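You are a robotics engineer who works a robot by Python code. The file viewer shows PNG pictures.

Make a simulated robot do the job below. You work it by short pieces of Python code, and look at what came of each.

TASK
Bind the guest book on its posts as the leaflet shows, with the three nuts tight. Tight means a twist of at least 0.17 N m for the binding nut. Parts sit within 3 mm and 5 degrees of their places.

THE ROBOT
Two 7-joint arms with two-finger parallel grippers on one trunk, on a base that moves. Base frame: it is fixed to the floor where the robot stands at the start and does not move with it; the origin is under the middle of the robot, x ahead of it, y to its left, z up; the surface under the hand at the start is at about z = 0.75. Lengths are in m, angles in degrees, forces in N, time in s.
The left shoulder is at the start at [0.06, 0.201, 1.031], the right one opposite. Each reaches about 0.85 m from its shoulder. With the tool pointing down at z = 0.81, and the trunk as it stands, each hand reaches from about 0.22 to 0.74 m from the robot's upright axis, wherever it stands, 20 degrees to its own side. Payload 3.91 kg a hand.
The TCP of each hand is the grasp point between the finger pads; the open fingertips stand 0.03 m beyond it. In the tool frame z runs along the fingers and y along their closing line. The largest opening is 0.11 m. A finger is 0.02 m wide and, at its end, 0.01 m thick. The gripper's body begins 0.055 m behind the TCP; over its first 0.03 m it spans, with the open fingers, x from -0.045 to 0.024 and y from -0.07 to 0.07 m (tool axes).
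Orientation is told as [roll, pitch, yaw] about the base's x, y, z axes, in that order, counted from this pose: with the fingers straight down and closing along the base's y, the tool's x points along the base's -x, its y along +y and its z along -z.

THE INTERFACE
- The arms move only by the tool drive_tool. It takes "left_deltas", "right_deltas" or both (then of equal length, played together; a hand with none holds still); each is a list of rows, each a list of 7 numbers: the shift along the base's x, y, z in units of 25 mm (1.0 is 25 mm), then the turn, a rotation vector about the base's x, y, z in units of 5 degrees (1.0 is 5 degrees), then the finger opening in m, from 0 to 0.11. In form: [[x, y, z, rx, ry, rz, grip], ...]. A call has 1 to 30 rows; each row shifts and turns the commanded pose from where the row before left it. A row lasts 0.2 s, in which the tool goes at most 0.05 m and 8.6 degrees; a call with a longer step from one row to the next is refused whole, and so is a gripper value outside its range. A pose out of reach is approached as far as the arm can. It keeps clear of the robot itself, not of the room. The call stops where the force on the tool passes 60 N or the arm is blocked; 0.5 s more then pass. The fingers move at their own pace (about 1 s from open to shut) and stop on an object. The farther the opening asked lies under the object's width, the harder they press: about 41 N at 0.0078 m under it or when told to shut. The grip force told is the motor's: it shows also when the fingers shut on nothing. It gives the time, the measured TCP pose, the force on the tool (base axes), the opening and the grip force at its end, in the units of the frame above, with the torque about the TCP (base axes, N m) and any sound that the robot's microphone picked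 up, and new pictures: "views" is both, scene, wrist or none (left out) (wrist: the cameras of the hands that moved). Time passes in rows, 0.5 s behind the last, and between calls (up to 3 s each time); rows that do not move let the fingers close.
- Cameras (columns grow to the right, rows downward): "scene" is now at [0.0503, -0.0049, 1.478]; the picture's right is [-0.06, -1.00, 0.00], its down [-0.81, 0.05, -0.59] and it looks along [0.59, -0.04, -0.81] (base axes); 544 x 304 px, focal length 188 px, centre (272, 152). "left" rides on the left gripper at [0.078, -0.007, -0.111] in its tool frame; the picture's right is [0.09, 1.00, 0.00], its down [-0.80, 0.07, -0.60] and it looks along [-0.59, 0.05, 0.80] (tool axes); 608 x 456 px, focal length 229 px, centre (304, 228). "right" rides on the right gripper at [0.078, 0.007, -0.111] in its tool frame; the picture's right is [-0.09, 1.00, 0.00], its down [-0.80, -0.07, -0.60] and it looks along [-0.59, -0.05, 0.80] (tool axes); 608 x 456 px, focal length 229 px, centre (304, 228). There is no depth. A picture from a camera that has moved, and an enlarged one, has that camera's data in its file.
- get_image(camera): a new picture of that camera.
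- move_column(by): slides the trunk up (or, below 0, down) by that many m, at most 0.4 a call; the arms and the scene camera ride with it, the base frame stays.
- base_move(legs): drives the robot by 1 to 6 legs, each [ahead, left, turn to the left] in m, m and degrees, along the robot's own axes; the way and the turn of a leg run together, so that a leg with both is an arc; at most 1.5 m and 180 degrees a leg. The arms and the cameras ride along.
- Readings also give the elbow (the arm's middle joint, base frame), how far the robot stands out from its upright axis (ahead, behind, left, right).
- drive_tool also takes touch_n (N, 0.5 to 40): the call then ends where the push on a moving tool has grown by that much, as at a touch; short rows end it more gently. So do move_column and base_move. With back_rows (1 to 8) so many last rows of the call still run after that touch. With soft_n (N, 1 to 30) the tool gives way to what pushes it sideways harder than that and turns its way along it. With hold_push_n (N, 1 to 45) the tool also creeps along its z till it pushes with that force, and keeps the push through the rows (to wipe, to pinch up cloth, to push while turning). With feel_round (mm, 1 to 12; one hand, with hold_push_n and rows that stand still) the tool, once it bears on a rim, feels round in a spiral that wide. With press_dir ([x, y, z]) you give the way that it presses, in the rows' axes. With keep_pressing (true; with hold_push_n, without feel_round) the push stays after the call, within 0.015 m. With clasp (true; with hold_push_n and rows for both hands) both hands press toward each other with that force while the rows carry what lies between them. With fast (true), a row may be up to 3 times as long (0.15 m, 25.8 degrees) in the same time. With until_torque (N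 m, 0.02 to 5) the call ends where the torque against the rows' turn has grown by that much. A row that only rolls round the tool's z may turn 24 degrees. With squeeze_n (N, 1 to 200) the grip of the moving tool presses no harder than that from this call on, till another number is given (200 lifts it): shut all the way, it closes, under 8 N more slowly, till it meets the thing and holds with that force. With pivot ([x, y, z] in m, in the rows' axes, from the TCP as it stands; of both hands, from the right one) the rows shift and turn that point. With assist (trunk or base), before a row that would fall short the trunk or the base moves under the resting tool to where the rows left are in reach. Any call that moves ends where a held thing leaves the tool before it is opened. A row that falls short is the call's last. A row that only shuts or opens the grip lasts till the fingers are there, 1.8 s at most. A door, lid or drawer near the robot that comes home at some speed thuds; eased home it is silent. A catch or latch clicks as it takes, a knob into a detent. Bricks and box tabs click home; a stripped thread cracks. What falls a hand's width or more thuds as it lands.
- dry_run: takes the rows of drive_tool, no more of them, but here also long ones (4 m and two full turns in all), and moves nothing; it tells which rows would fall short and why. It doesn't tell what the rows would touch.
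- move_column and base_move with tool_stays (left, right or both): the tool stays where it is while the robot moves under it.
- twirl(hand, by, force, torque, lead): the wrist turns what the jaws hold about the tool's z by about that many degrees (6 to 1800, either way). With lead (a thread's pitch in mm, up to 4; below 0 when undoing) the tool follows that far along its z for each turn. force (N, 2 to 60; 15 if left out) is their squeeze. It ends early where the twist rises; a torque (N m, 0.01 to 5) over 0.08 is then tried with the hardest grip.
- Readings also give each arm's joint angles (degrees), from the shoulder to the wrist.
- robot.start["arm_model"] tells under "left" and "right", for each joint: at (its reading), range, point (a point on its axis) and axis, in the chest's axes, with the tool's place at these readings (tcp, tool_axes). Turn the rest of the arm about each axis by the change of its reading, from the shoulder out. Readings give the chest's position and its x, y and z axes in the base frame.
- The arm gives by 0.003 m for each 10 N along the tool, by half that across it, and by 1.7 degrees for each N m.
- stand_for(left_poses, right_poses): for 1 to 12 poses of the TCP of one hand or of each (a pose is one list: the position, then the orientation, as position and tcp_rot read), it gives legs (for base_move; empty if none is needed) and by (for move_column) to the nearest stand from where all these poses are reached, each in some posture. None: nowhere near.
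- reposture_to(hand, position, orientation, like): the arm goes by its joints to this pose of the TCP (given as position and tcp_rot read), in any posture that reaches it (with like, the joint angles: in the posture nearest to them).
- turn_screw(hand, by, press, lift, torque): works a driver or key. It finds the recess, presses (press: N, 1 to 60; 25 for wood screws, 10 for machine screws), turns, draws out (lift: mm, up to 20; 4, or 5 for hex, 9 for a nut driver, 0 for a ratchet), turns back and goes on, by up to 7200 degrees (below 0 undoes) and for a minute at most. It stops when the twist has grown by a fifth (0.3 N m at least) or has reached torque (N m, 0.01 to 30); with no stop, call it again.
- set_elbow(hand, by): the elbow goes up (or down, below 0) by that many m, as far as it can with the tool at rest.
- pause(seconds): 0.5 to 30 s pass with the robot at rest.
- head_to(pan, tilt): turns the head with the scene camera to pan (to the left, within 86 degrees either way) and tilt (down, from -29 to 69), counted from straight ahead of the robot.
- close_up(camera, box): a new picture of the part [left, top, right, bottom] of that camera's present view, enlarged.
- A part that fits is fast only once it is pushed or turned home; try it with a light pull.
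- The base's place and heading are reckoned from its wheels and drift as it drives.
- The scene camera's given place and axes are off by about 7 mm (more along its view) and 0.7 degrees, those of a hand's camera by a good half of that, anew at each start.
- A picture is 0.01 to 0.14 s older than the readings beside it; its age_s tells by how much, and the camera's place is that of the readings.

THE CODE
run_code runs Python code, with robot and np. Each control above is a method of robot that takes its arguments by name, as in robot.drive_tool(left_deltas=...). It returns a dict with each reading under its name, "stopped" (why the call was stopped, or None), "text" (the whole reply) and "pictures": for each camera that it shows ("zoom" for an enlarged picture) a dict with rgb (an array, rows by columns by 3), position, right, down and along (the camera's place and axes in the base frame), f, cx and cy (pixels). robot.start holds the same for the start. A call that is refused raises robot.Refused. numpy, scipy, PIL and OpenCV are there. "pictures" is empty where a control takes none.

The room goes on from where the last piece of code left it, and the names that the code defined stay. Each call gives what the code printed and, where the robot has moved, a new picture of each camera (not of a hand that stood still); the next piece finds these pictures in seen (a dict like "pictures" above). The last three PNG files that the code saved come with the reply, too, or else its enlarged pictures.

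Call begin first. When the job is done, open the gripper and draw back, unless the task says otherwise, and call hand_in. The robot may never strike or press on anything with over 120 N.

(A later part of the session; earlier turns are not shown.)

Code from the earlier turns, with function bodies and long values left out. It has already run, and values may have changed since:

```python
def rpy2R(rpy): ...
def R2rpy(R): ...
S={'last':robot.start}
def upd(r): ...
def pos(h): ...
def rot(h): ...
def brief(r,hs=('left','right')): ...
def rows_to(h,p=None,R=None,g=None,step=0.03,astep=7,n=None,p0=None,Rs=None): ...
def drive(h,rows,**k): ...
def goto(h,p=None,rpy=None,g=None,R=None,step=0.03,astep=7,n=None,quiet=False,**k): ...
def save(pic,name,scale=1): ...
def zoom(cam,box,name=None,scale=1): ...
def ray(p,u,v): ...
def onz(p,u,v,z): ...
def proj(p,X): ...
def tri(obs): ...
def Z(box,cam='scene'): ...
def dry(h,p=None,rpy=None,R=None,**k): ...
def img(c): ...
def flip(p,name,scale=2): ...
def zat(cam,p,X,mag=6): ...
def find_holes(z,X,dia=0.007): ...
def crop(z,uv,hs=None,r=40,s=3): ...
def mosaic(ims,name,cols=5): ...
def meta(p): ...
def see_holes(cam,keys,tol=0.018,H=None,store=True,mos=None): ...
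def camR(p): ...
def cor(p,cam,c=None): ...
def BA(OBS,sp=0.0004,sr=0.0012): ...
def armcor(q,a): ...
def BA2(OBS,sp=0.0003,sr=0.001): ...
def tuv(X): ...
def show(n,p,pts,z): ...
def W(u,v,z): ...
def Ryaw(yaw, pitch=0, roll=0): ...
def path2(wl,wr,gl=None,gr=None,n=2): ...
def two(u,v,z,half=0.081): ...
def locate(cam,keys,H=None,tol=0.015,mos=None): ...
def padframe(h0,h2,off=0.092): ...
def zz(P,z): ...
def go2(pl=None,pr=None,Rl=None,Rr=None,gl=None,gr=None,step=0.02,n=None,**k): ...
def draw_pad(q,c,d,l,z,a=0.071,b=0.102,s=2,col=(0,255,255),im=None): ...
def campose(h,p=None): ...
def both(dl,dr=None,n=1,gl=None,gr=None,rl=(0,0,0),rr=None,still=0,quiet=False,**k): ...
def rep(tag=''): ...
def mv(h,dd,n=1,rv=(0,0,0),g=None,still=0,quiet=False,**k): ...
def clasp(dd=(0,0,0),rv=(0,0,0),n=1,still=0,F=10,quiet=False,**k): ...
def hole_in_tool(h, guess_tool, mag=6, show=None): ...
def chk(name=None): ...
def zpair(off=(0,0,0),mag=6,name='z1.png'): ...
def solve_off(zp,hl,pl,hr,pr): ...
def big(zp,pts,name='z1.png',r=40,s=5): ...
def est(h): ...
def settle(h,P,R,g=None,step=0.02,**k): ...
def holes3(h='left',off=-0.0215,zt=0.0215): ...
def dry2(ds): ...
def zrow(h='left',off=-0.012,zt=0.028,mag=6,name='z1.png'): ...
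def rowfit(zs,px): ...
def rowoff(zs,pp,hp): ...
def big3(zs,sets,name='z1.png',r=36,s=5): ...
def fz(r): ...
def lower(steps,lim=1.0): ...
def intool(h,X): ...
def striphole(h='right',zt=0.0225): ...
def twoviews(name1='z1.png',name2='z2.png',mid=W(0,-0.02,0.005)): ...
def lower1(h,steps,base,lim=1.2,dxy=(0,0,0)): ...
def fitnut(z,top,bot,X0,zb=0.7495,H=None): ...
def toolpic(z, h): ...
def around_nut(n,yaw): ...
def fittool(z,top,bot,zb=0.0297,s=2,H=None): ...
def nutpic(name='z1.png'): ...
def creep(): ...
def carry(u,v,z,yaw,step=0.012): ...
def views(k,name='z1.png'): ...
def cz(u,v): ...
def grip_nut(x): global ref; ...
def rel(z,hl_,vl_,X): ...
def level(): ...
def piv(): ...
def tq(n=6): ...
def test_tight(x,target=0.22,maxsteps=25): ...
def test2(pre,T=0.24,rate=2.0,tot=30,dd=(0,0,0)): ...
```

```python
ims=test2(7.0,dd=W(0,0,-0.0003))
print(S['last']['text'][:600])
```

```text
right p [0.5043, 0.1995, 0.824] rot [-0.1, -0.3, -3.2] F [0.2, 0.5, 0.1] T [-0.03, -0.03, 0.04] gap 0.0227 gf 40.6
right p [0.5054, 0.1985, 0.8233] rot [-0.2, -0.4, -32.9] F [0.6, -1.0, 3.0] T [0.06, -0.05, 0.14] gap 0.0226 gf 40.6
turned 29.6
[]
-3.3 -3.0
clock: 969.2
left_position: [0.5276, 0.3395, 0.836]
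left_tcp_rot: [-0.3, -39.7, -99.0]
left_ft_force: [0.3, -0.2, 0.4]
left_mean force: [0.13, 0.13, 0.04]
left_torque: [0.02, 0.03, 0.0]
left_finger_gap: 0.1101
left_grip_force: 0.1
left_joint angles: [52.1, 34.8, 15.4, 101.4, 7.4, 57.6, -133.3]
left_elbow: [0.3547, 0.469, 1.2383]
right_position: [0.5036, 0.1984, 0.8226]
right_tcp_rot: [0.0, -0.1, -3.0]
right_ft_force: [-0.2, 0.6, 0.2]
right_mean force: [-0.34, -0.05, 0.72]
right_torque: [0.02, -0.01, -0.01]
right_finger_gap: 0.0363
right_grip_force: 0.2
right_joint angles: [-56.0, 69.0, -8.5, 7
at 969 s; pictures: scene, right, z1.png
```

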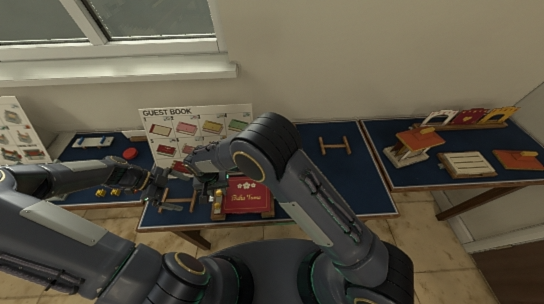

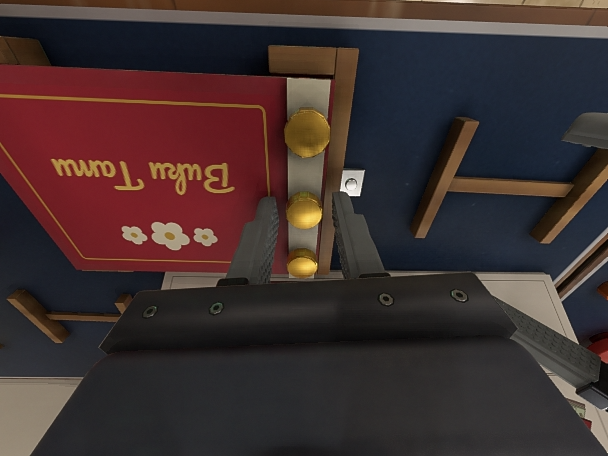

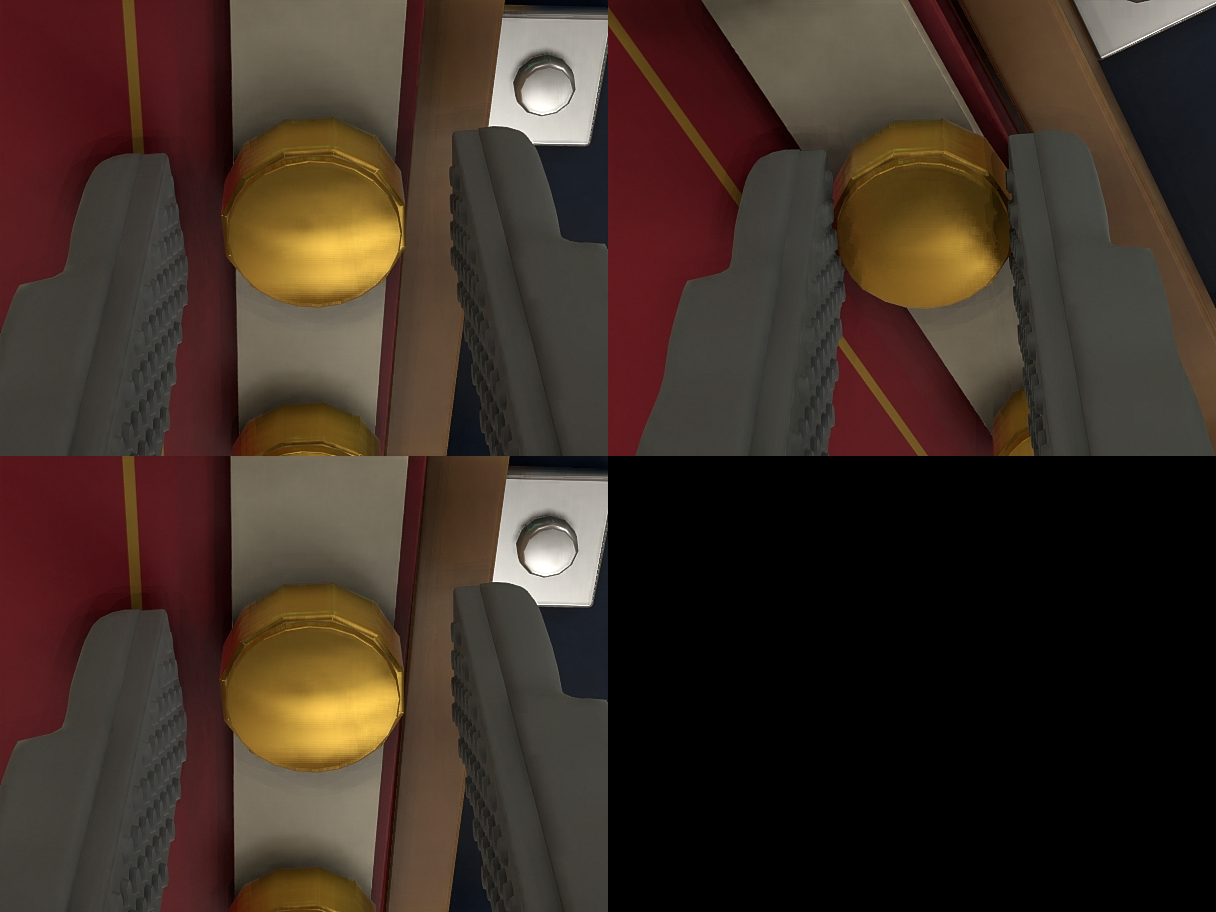

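```python
ims=test2(0.0,tot=14,dd=W(0,-0.0003,0.0003))
```

```text
right p [0.5034, 0.1992, 0.8223] rot [-0.1, 0.0, -2.7] F [-0.4, -1.2, 0.2] T [0.0, 0.01, 0.03] gap 0.0237 gf 41.3
right p [0.5033, 0.1994, 0.8223] rot [0.0, -0.4, -16.5] F [0.9, -0.4, -0.1] T [0.05, 0.08, 0.17] gap 0.0237 gf 41.1
turned 13.3
[]
-3.2 -3.3
at 976 s; pictures: scene, z1.png
```

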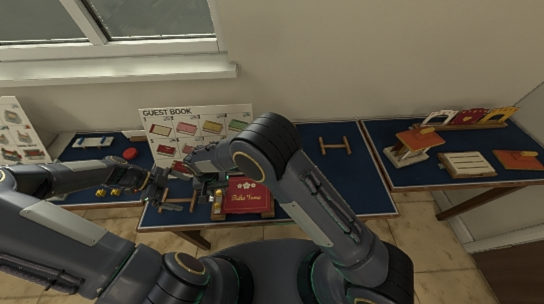

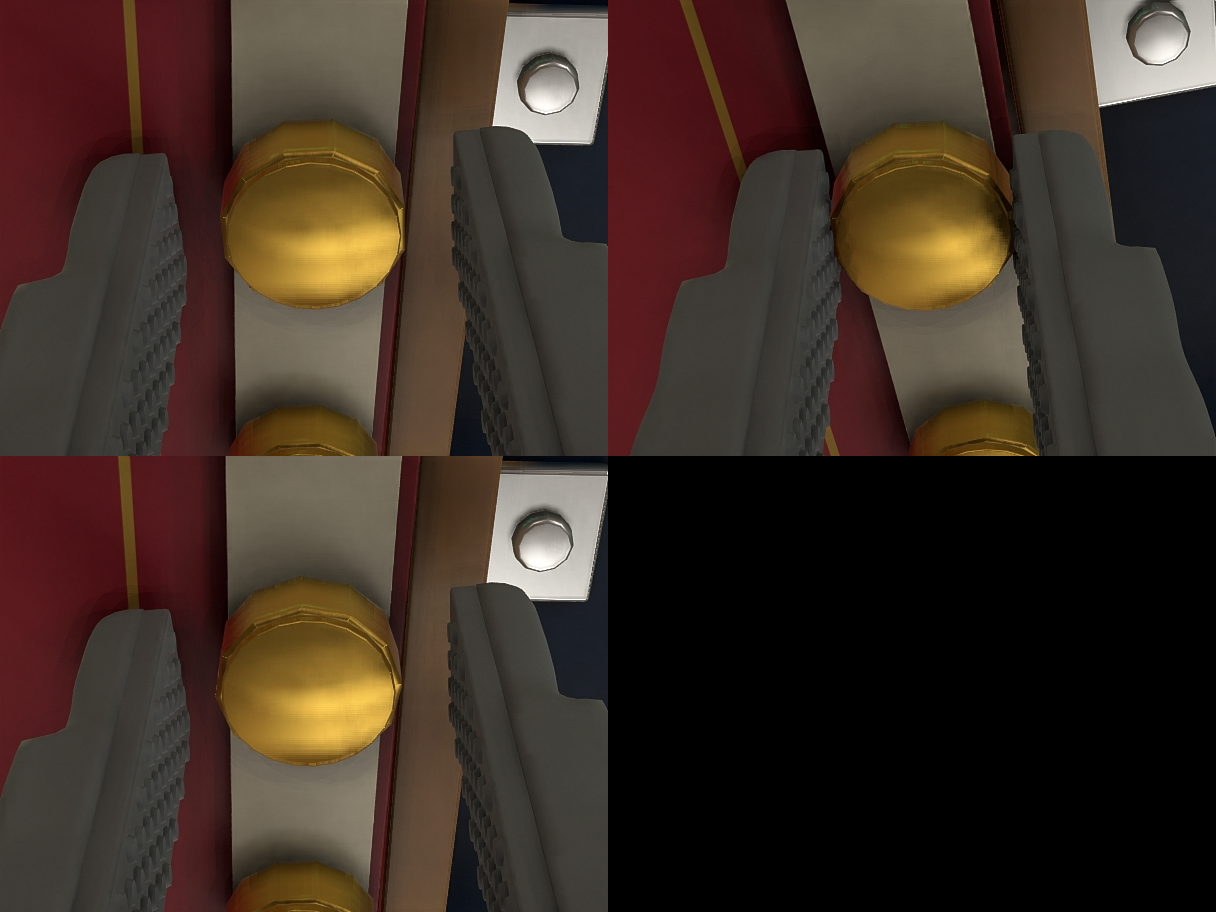

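```python
def tz(n=3):
    v=[]
    for i in range(n):
        r=upd(robot.pause(seconds=0.5)); v.append(r['right_torque'][2])
    return v
def steps(pre,dd=(0,0,0),step=6,nmax=6,T=0.235):
    mv('right',dd,n=3,rv=(0,0,pre),still=2,quiet=True); y0=S['last']['right_tcp_rot'][2]
    ims=[nutpic(None)['rgb']]
    r=mv('right',[0,0,0],g=0.0,squeeze_n=200,still=1)
    for i in range(nmax):
        r=mv('right',[0,0,0],rv=(0,0,-step),n=3,until_torque=0.33,quiet=True)
        t=[r['right_torque'][2]]+tz(2)
        print(round(y0-r['right_tcp_rot'][2],1),t,r['right_finger_gap'],r['right_ft_force'],r['stopped'],[l_ for l_ in r['text'].split('\n') if any(w in l_ for w in('sound','crack','twist'))])
        if np.mean(t)>=T or r['stopped']: break
    ims.append(nutpic(None)['rgb'])
    r=mv('right',[0,0,0],g=0.036,still=1,quiet=True)
    y1=r['right_tcp_rot'][2]; r=mv('right',[0,0,0],rv=(0,0,y0-y1),n=4,still=2,quiet=True); print(y0,r['right_tcp_rot'][2]); ims.append(nutpic(None)['rgb'])
    mosaic(ims,'z1.png',2); return ims
ims=steps(15.0)
```

```text
right p [0.5033, 0.1986, 0.8231] rot [0.1, -0.4, 11.8] F [1.4, -1.1, 2.1] T [-0.03, -0.02, 0.0] gap 0.023 gf 41.0
5.5 [0.07, 0.05, 0.05] 0.0226 [-1.6, 0.3, 3.0] None []
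11.2 [0.21, 0.11, 0.09] 0.0225 [-2.5, 0.5, 2.3] None []
17.3 [0.2, 0.12, 0.1] 0.0225 [-1.6, 1.8, 0.5] None []
23.2 [0.21, 0.15, 0.11] 0.0225 [-2.8, 2.1, -0.7] None []
29.3 [0.18, 0.17, 0.11] 0.0225 [0.2, 3.3, 0.1] None []
35.4 [0.19, 0.16, 0.09] 0.0225 [-0.2, 1.8, -0.7] None []
11.6 11.1
at 992 s; pictures: scene, right, z1.png
```

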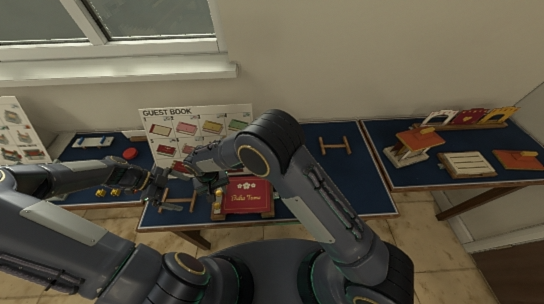

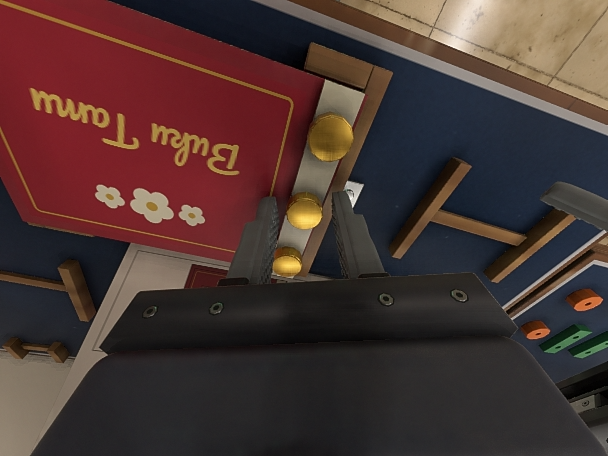

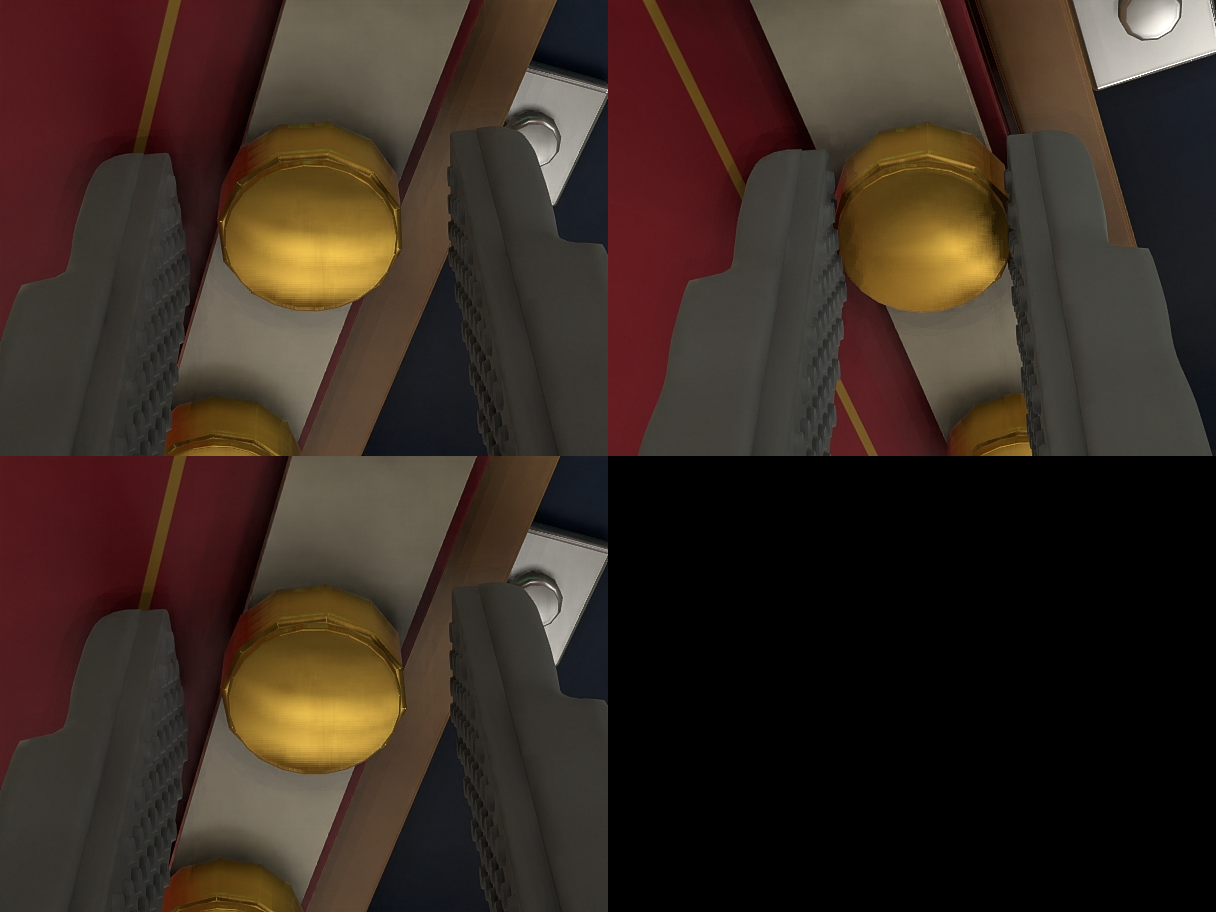

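```python
ims=test2(3.0,T=0.25,tot=20,dd=W(0,0,-0.0003))
```

```text
right p [0.5039, 0.1997, 0.8232] rot [0.1, -0.4, 14.4] F [-0.4, 0.3, -0.4] T [0.05, 0.04, 0.04] gap 0.0229 gf 41.0
right p [0.5038, 0.1998, 0.8232] rot [-0.1, -0.4, 9.4] F [1.3, -0.3, -0.2] T [0.0, -0.07, 0.06] gap 0.0229 gf 41.0
STOPPED stopped in row 4 (right hand): the torque grew by the amount asked; the commanded pose is now the measured one
turned 4.9
['stopped in row 4 (right hand): the torque grew by the amount asked; the commanded pose is now the measured one']
14.3 14.5
at 998 s; pictures: scene, right, z1.png
```

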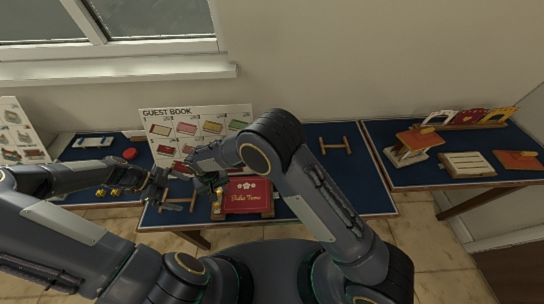

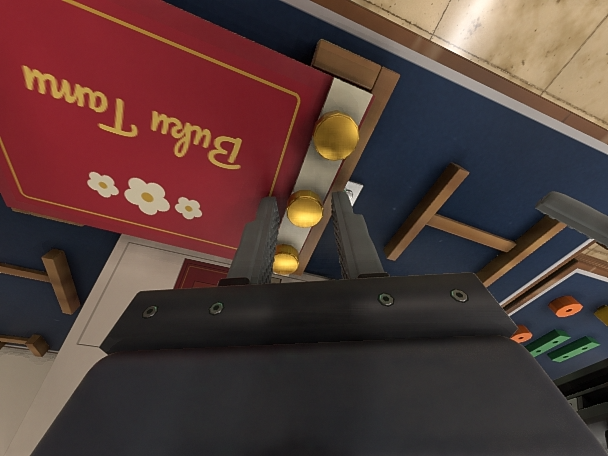

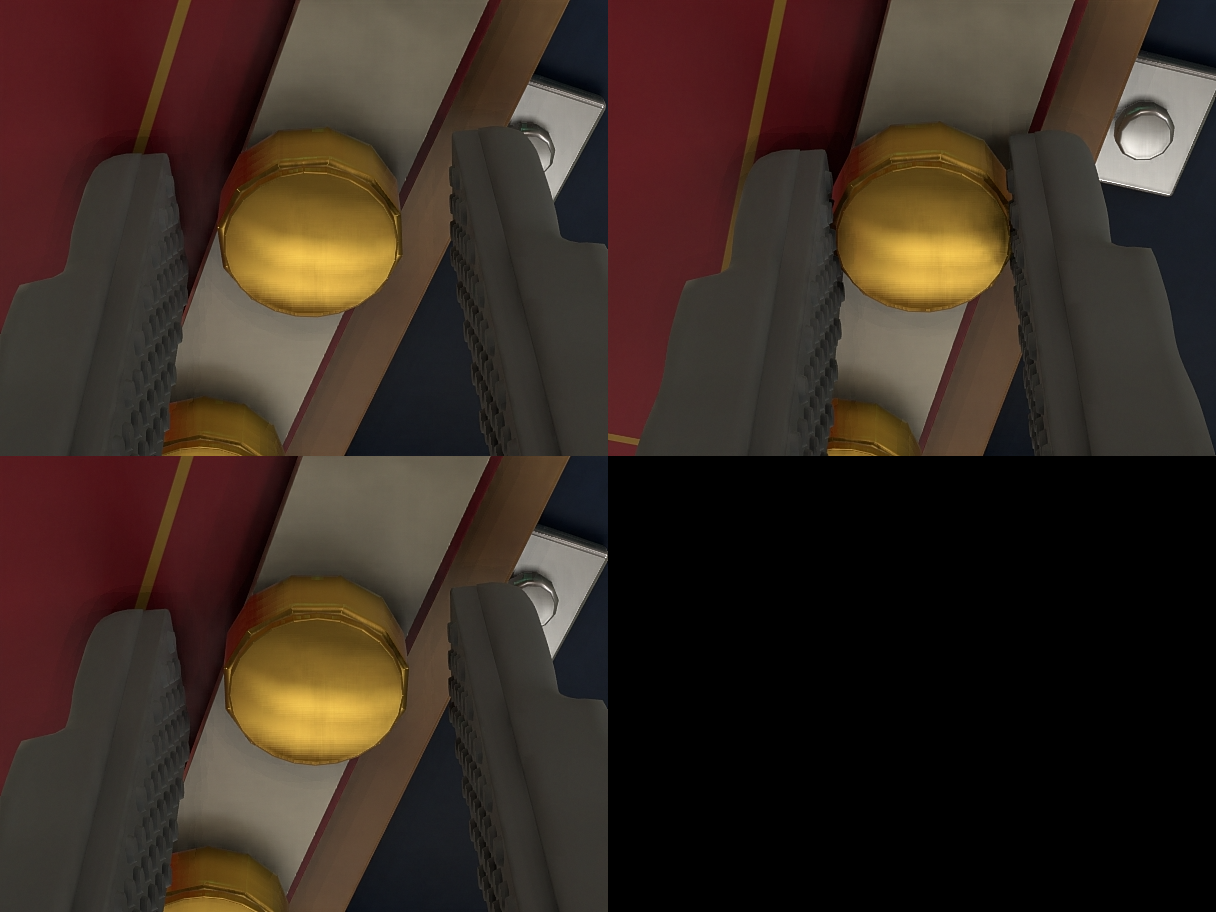

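```python
mv('right',[0,0,0.025],n=3,quiet=True)
mv('right',W(-0.05,0,0),rv=(0,0,-14),n=4,still=1,quiet=True)
r=mv('right',[0,0,-0.013],n=3,still=2,touch_n=4)
print(tuv(pos('right')))
zt=nutpic('z1.png')
```

```text
right p [0.4545, 0.2057, 0.8358] rot [0.0, -0.5, 0.3] F [-0.6, -0.2, -0.3] T [-0.02, 0.01, 0.02] gap 0.0357 gf 0.1
[0.4158 0.2757 0.8358]
at 1001 s; pictures: scene, right, z1.png
```

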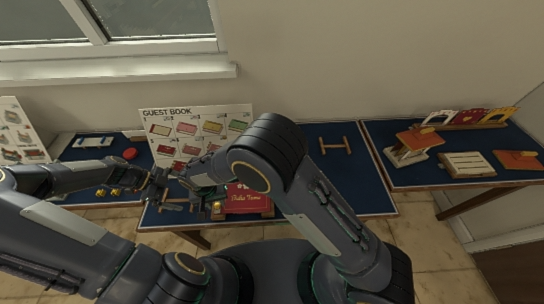

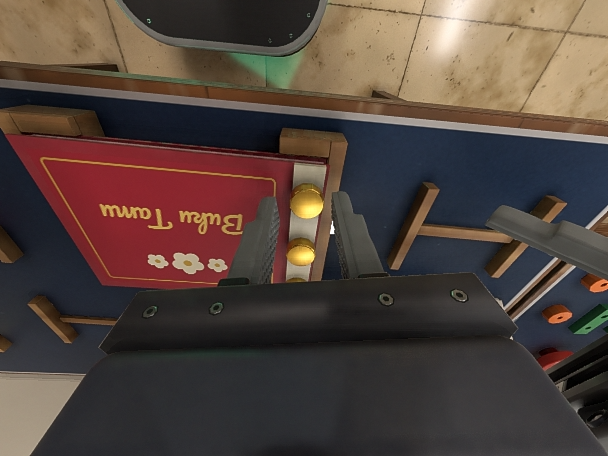

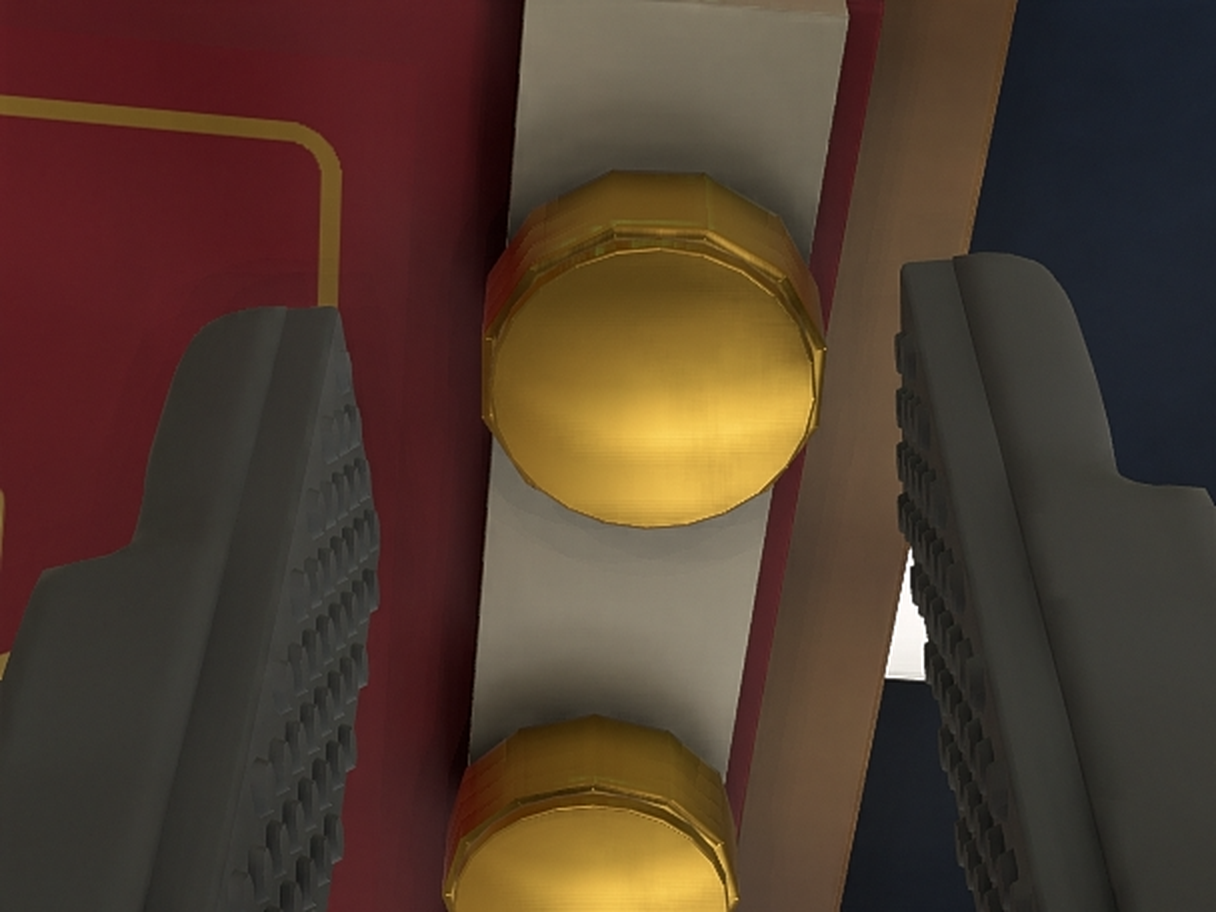

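```python
r=mv('right',W(0.0,0.0012,-0.0128),n=4,still=2,touch_n=3)
print(tuv(pos('right')))
ims=test2(-1.0,T=0.25,tot=20)
```

```text
right p [0.4546, 0.2057, 0.8217] rot [0.0, -0.5, 0.3] F [-0.2, -0.2, -0.2] T [0.0, 0.02, 0.02] gap 0.0357 gf 0.1
[0.4159 0.2757 0.8217]
right p [0.4551, 0.209, 0.8214] rot [-0.2, -0.2, -0.6] F [0.5, -0.8, 0.2] T [-0.04, -0.01, -0.01] gap 0.0223 gf 41.3
right p [0.4552, 0.2091, 0.8214] rot [0.0, -0.3, -20.1] F [0.7, 0.1, 2.0] T [0.09, -0.01, 0.24] gap 0.0223 gf 40.6
turned 19.5
[]
-0.6 -0.3
at 1010 s; pictures: scene, right, z1.png
```

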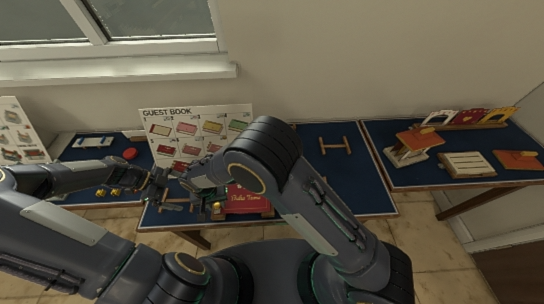

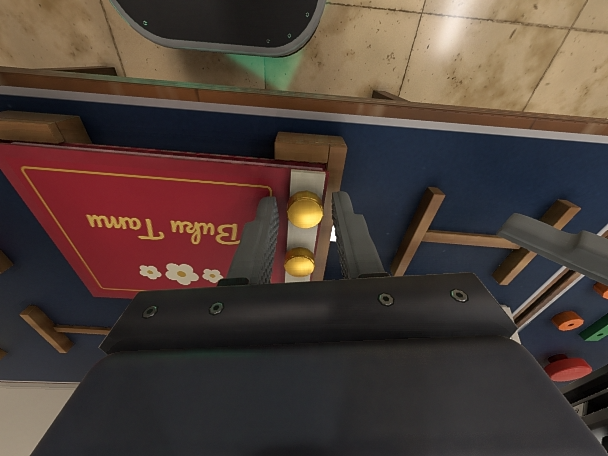

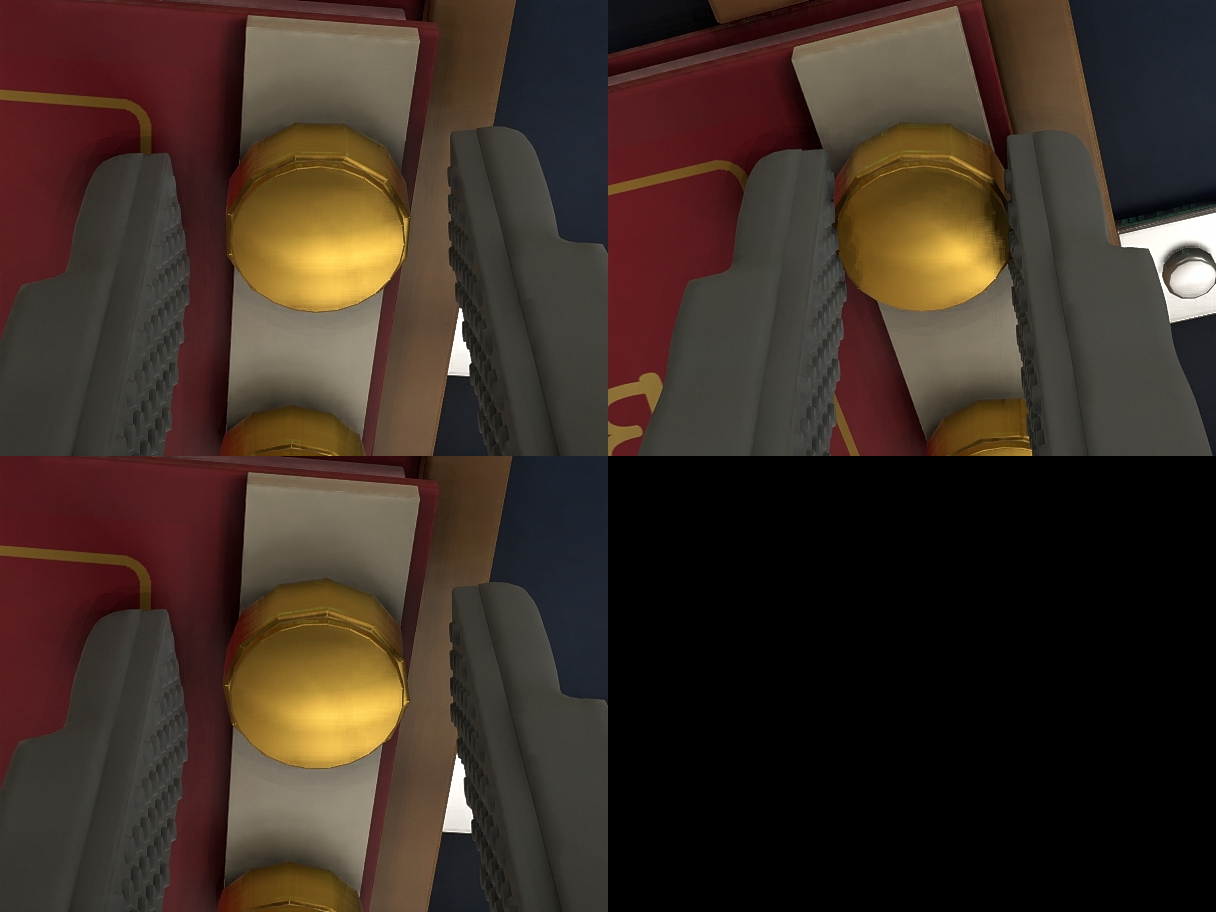

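```python
ims=test2(11.0,T=0.27,tot=16,dd=W(0,0,0.0005))
```

```text
right p [0.4543, 0.2076, 0.8245] rot [0.3, -0.3, 10.3] F [-2.9, -0.7, 2.0] T [-0.06, 0.05, 0.0] gap 0.0238 gf 41.0
right p [0.4545, 0.2075, 0.8244] rot [0.0, -0.3, -0.8] F [-0.4, -0.2, -0.3] T [0.05, 0.06, -0.12] gap 0.0238 gf 41.2
STOPPED stopped in row 8 (right hand): the torque grew by the amount asked; the commanded pose is now the measured one
turned 11.2
['stopped in row 8 (right hand): the torque grew by the amount asked; the commanded pose is now the measured one']
10.4 10.7
at 1017 s; pictures: scene, right, z1.png
```

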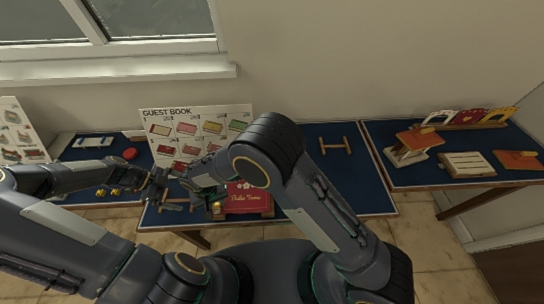

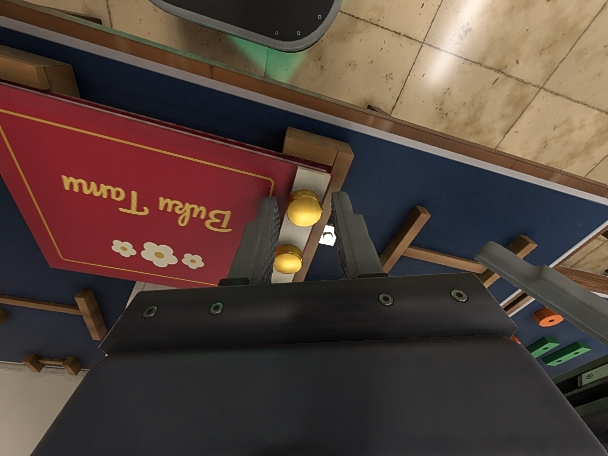

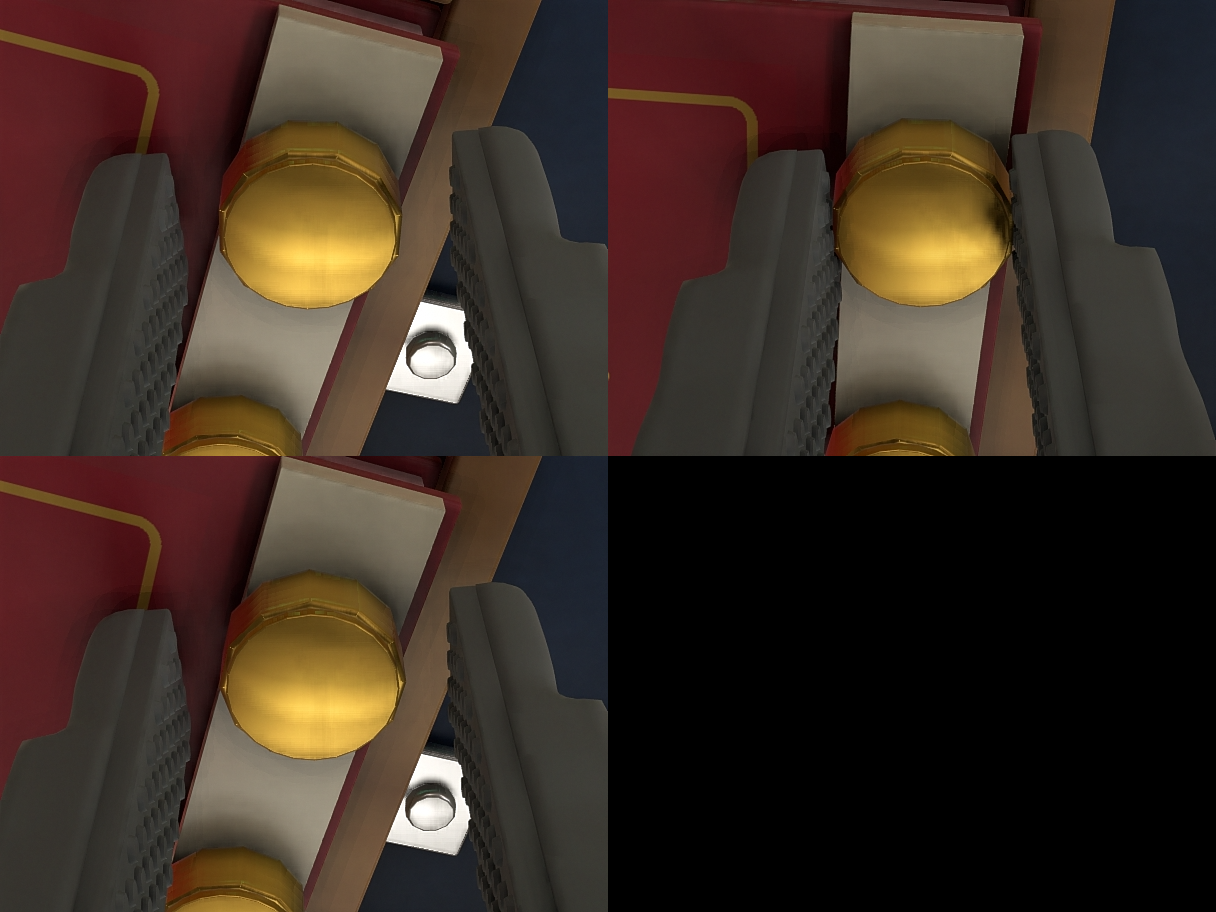

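```python
mv('right',[0,0,0.025],n=3,quiet=True)
mv('right',W(0.1,0,0),rv=(0,0,-6),n=6,still=1,quiet=True)
r=mv('right',[0,0,-0.013],n=3,still=2,touch_n=4)
print(tuv(pos('right')))
zt=nutpic('z1.png')
```

```text
right p [0.5535, 0.1917, 0.8365] rot [0.1, -0.3, 4.7] F [0.3, 0.1, -0.7] T [-0.01, -0.01, 0.0] gap 0.0356 gf 0.0
[0.5157 0.2777 0.8365]
at 1021 s; pictures: scene, right, z1.png
```

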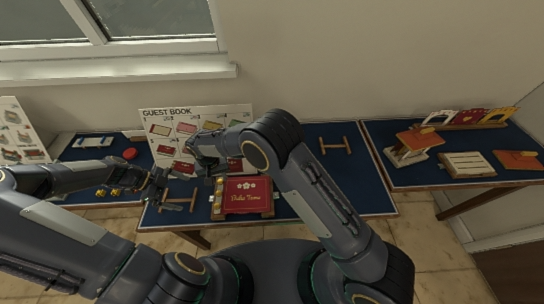

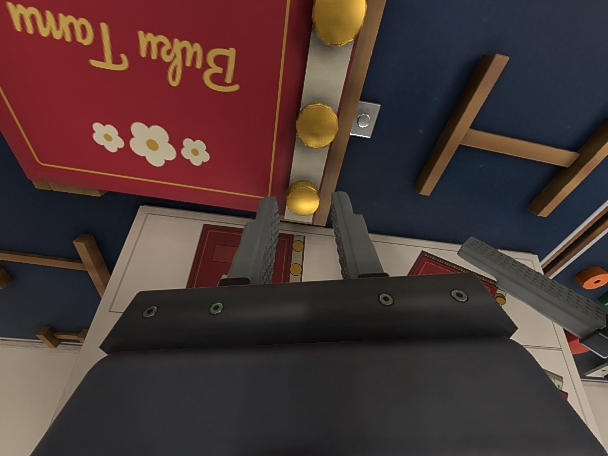

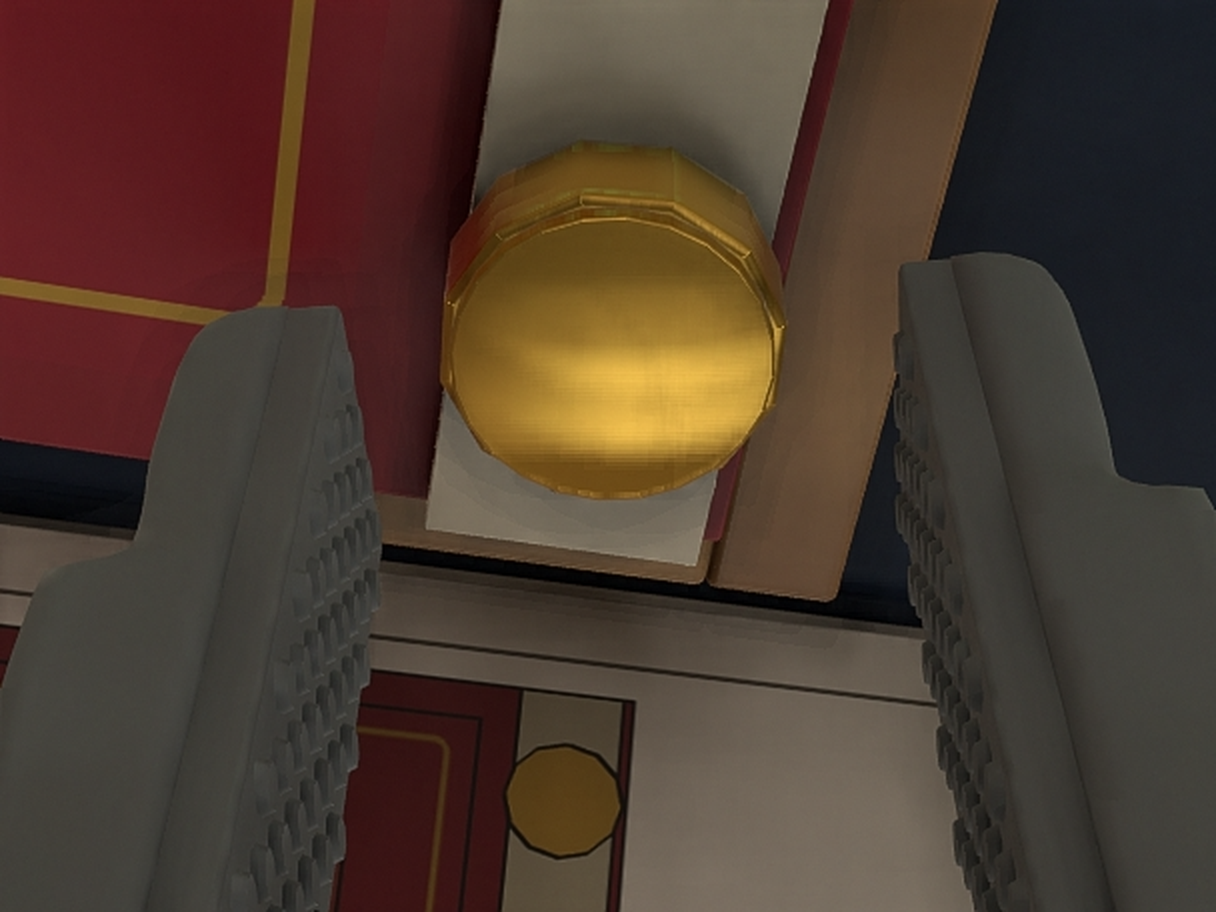

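```python
r=mv('right',W(0.0003,-0.0008,-0.0132),n=4,still=2,touch_n=3)
print(tuv(pos('right')))
ims=test2(-2.0,T=0.27,tot=20)
```

```text
right p [0.5542, 0.19, 0.8225] rot [0.1, -0.3, 4.7] F [0.3, 0.3, 1.4] T [-0.04, -0.03, -0.02] gap 0.0356 gf 0.3
[0.5167 0.2762 0.8225]
right p [0.5531, 0.1919, 0.8219] rot [0.4, -0.4, 2.2] F [0.6, 0.6, 0.3] T [0.0, -0.02, -0.04] gap 0.0234 gf 41.6
right p [0.5532, 0.192, 0.822] rot [0.2, -0.5, -17.0] F [1.0, 0.3, -0.5] T [0.0, -0.05, 0.27] gap 0.0224 gf 41.4
turned 19.2
[]
2.2 2.0
at 1031 s; pictures: scene, right, z1.png
```

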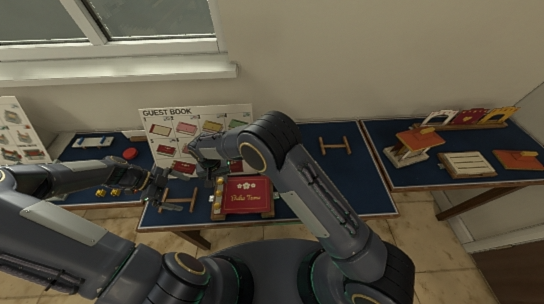

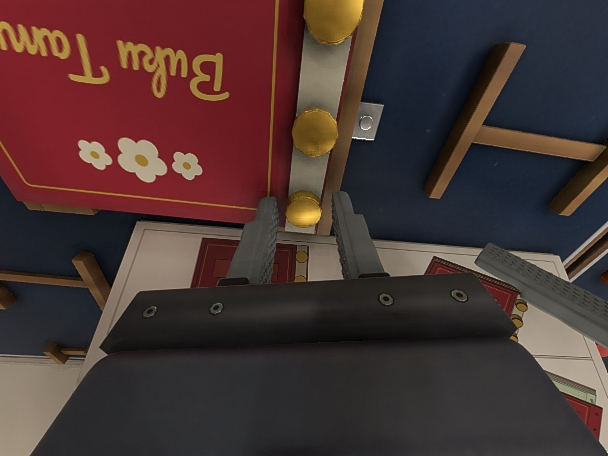

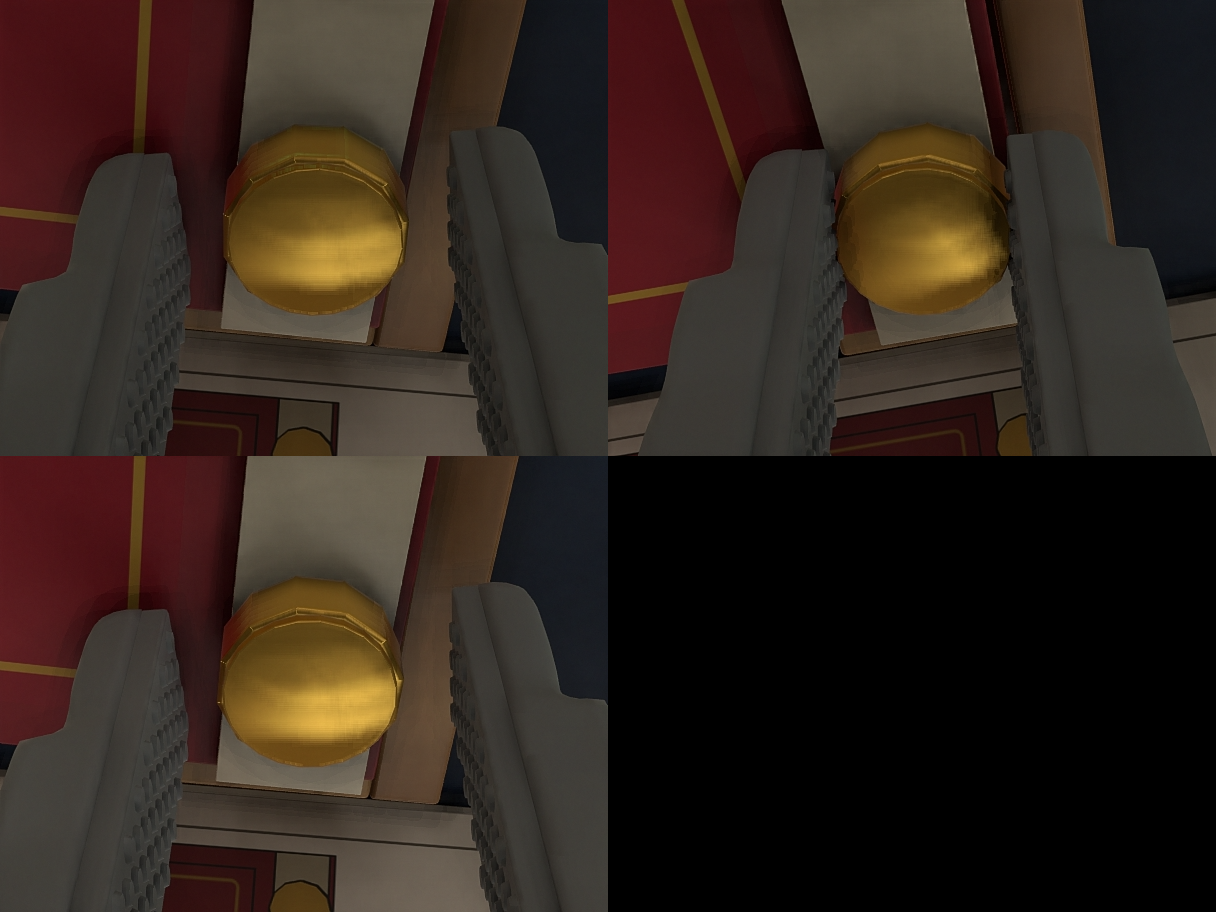

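```python
mv('right',[0,0,0.025],n=3,quiet=True)
mv('right',W(-0.05,-0.0003,0),rv=(0,0,12),n=4,still=1,quiet=True)
r=mv('right',[0,0,-0.013],n=3,still=2,touch_n=4)
r=mv('right',[0,0,-0.0115],n=4,still=2,touch_n=3)
print(tuv(pos('right')))
zt=nutpic('z1.png')
```

```text
right p [0.5036, 0.1986, 0.8353] rot [0.1, -0.4, 13.8] F [0.1, -0.7, -0.8] T [-0.01, -0.01, -0.03] gap 0.0364 gf 0.1
right p [0.5024, 0.1987, 0.824] rot [0.1, -0.3, 13.8] F [-0.7, 0.0, 0.4] T [0.0, -0.03, -0.01] gap 0.0364 gf 0.0
[0.4642 0.2765 0.824 ]
at 1036 s; pictures: scene, right, z1.png
```

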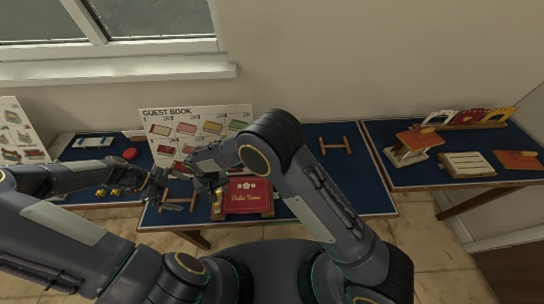

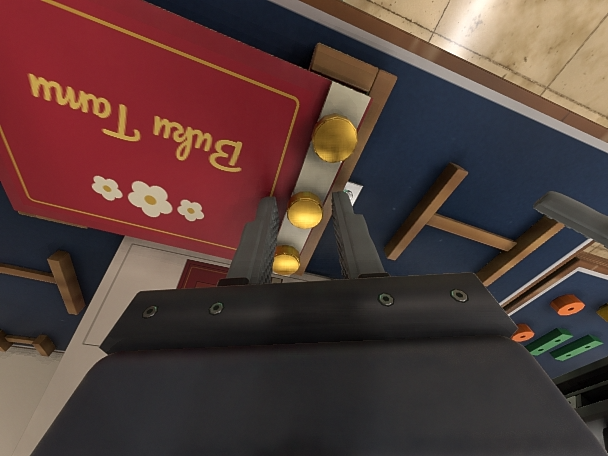

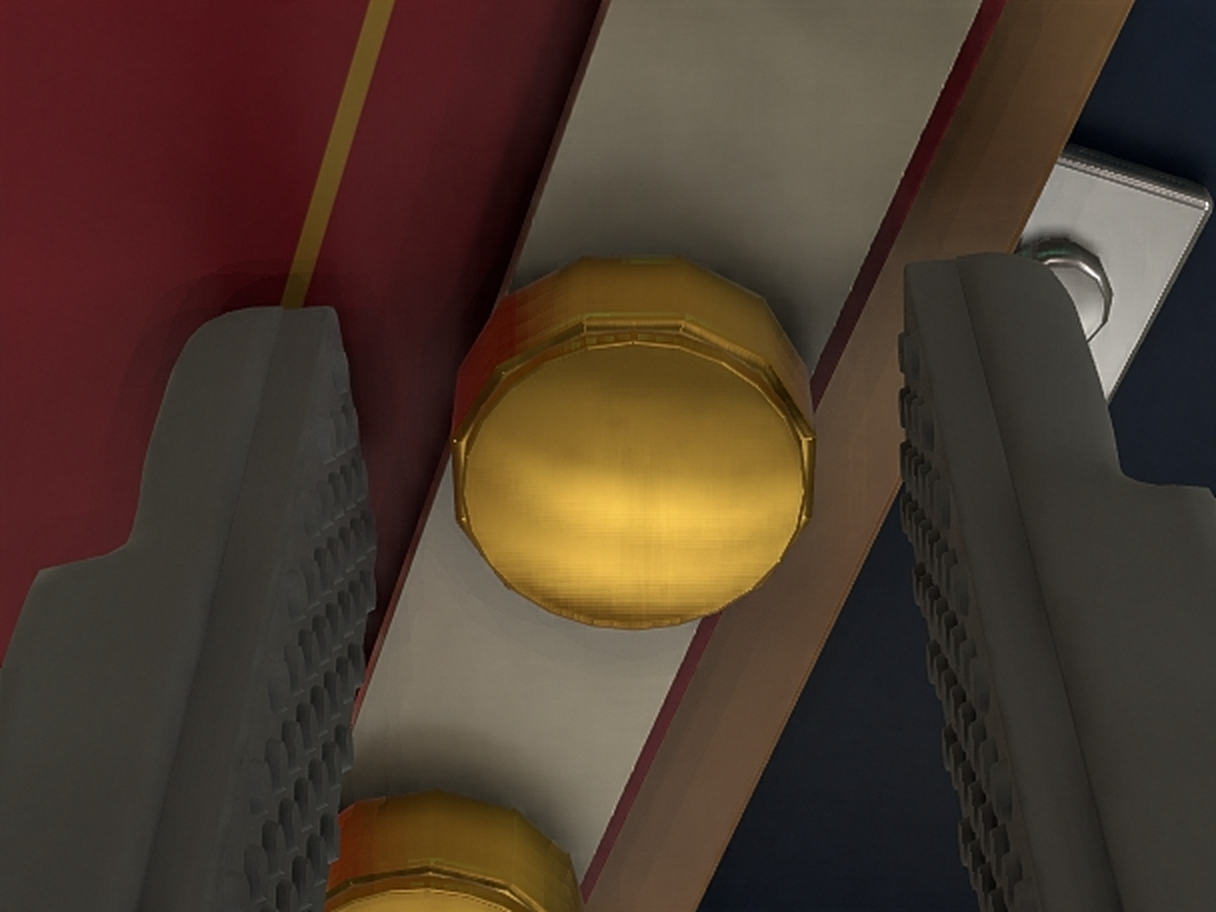

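```python
ims=test2(0.0,T=0.27,tot=20,dd=W(0.0008,0.0002,-0.0004))
```

```text
right p [0.5035, 0.1983, 0.8253] rot [0.0, -0.4, 14.4] F [-0.9, 1.8, 0.2] T [0.03, 0.03, 0.02] gap 0.0224 gf 41.0
right p [0.5038, 0.1983, 0.8253] rot [0.2, -0.2, 14.2] F [0.2, 0.8, 0.3] T [0.05, 0.03, -0.01] gap 0.0225 gf 41.4
STOPPED stopped in row 2 (right hand): the torque grew by the amount asked; the commanded pose is now the measured one
turned -0.4
['stopped in row 2 (right hand): the torque grew by the amount asked; the commanded pose is now the measured one']
13.8 13.6
at 1041 s; pictures: scene, z1.png
```

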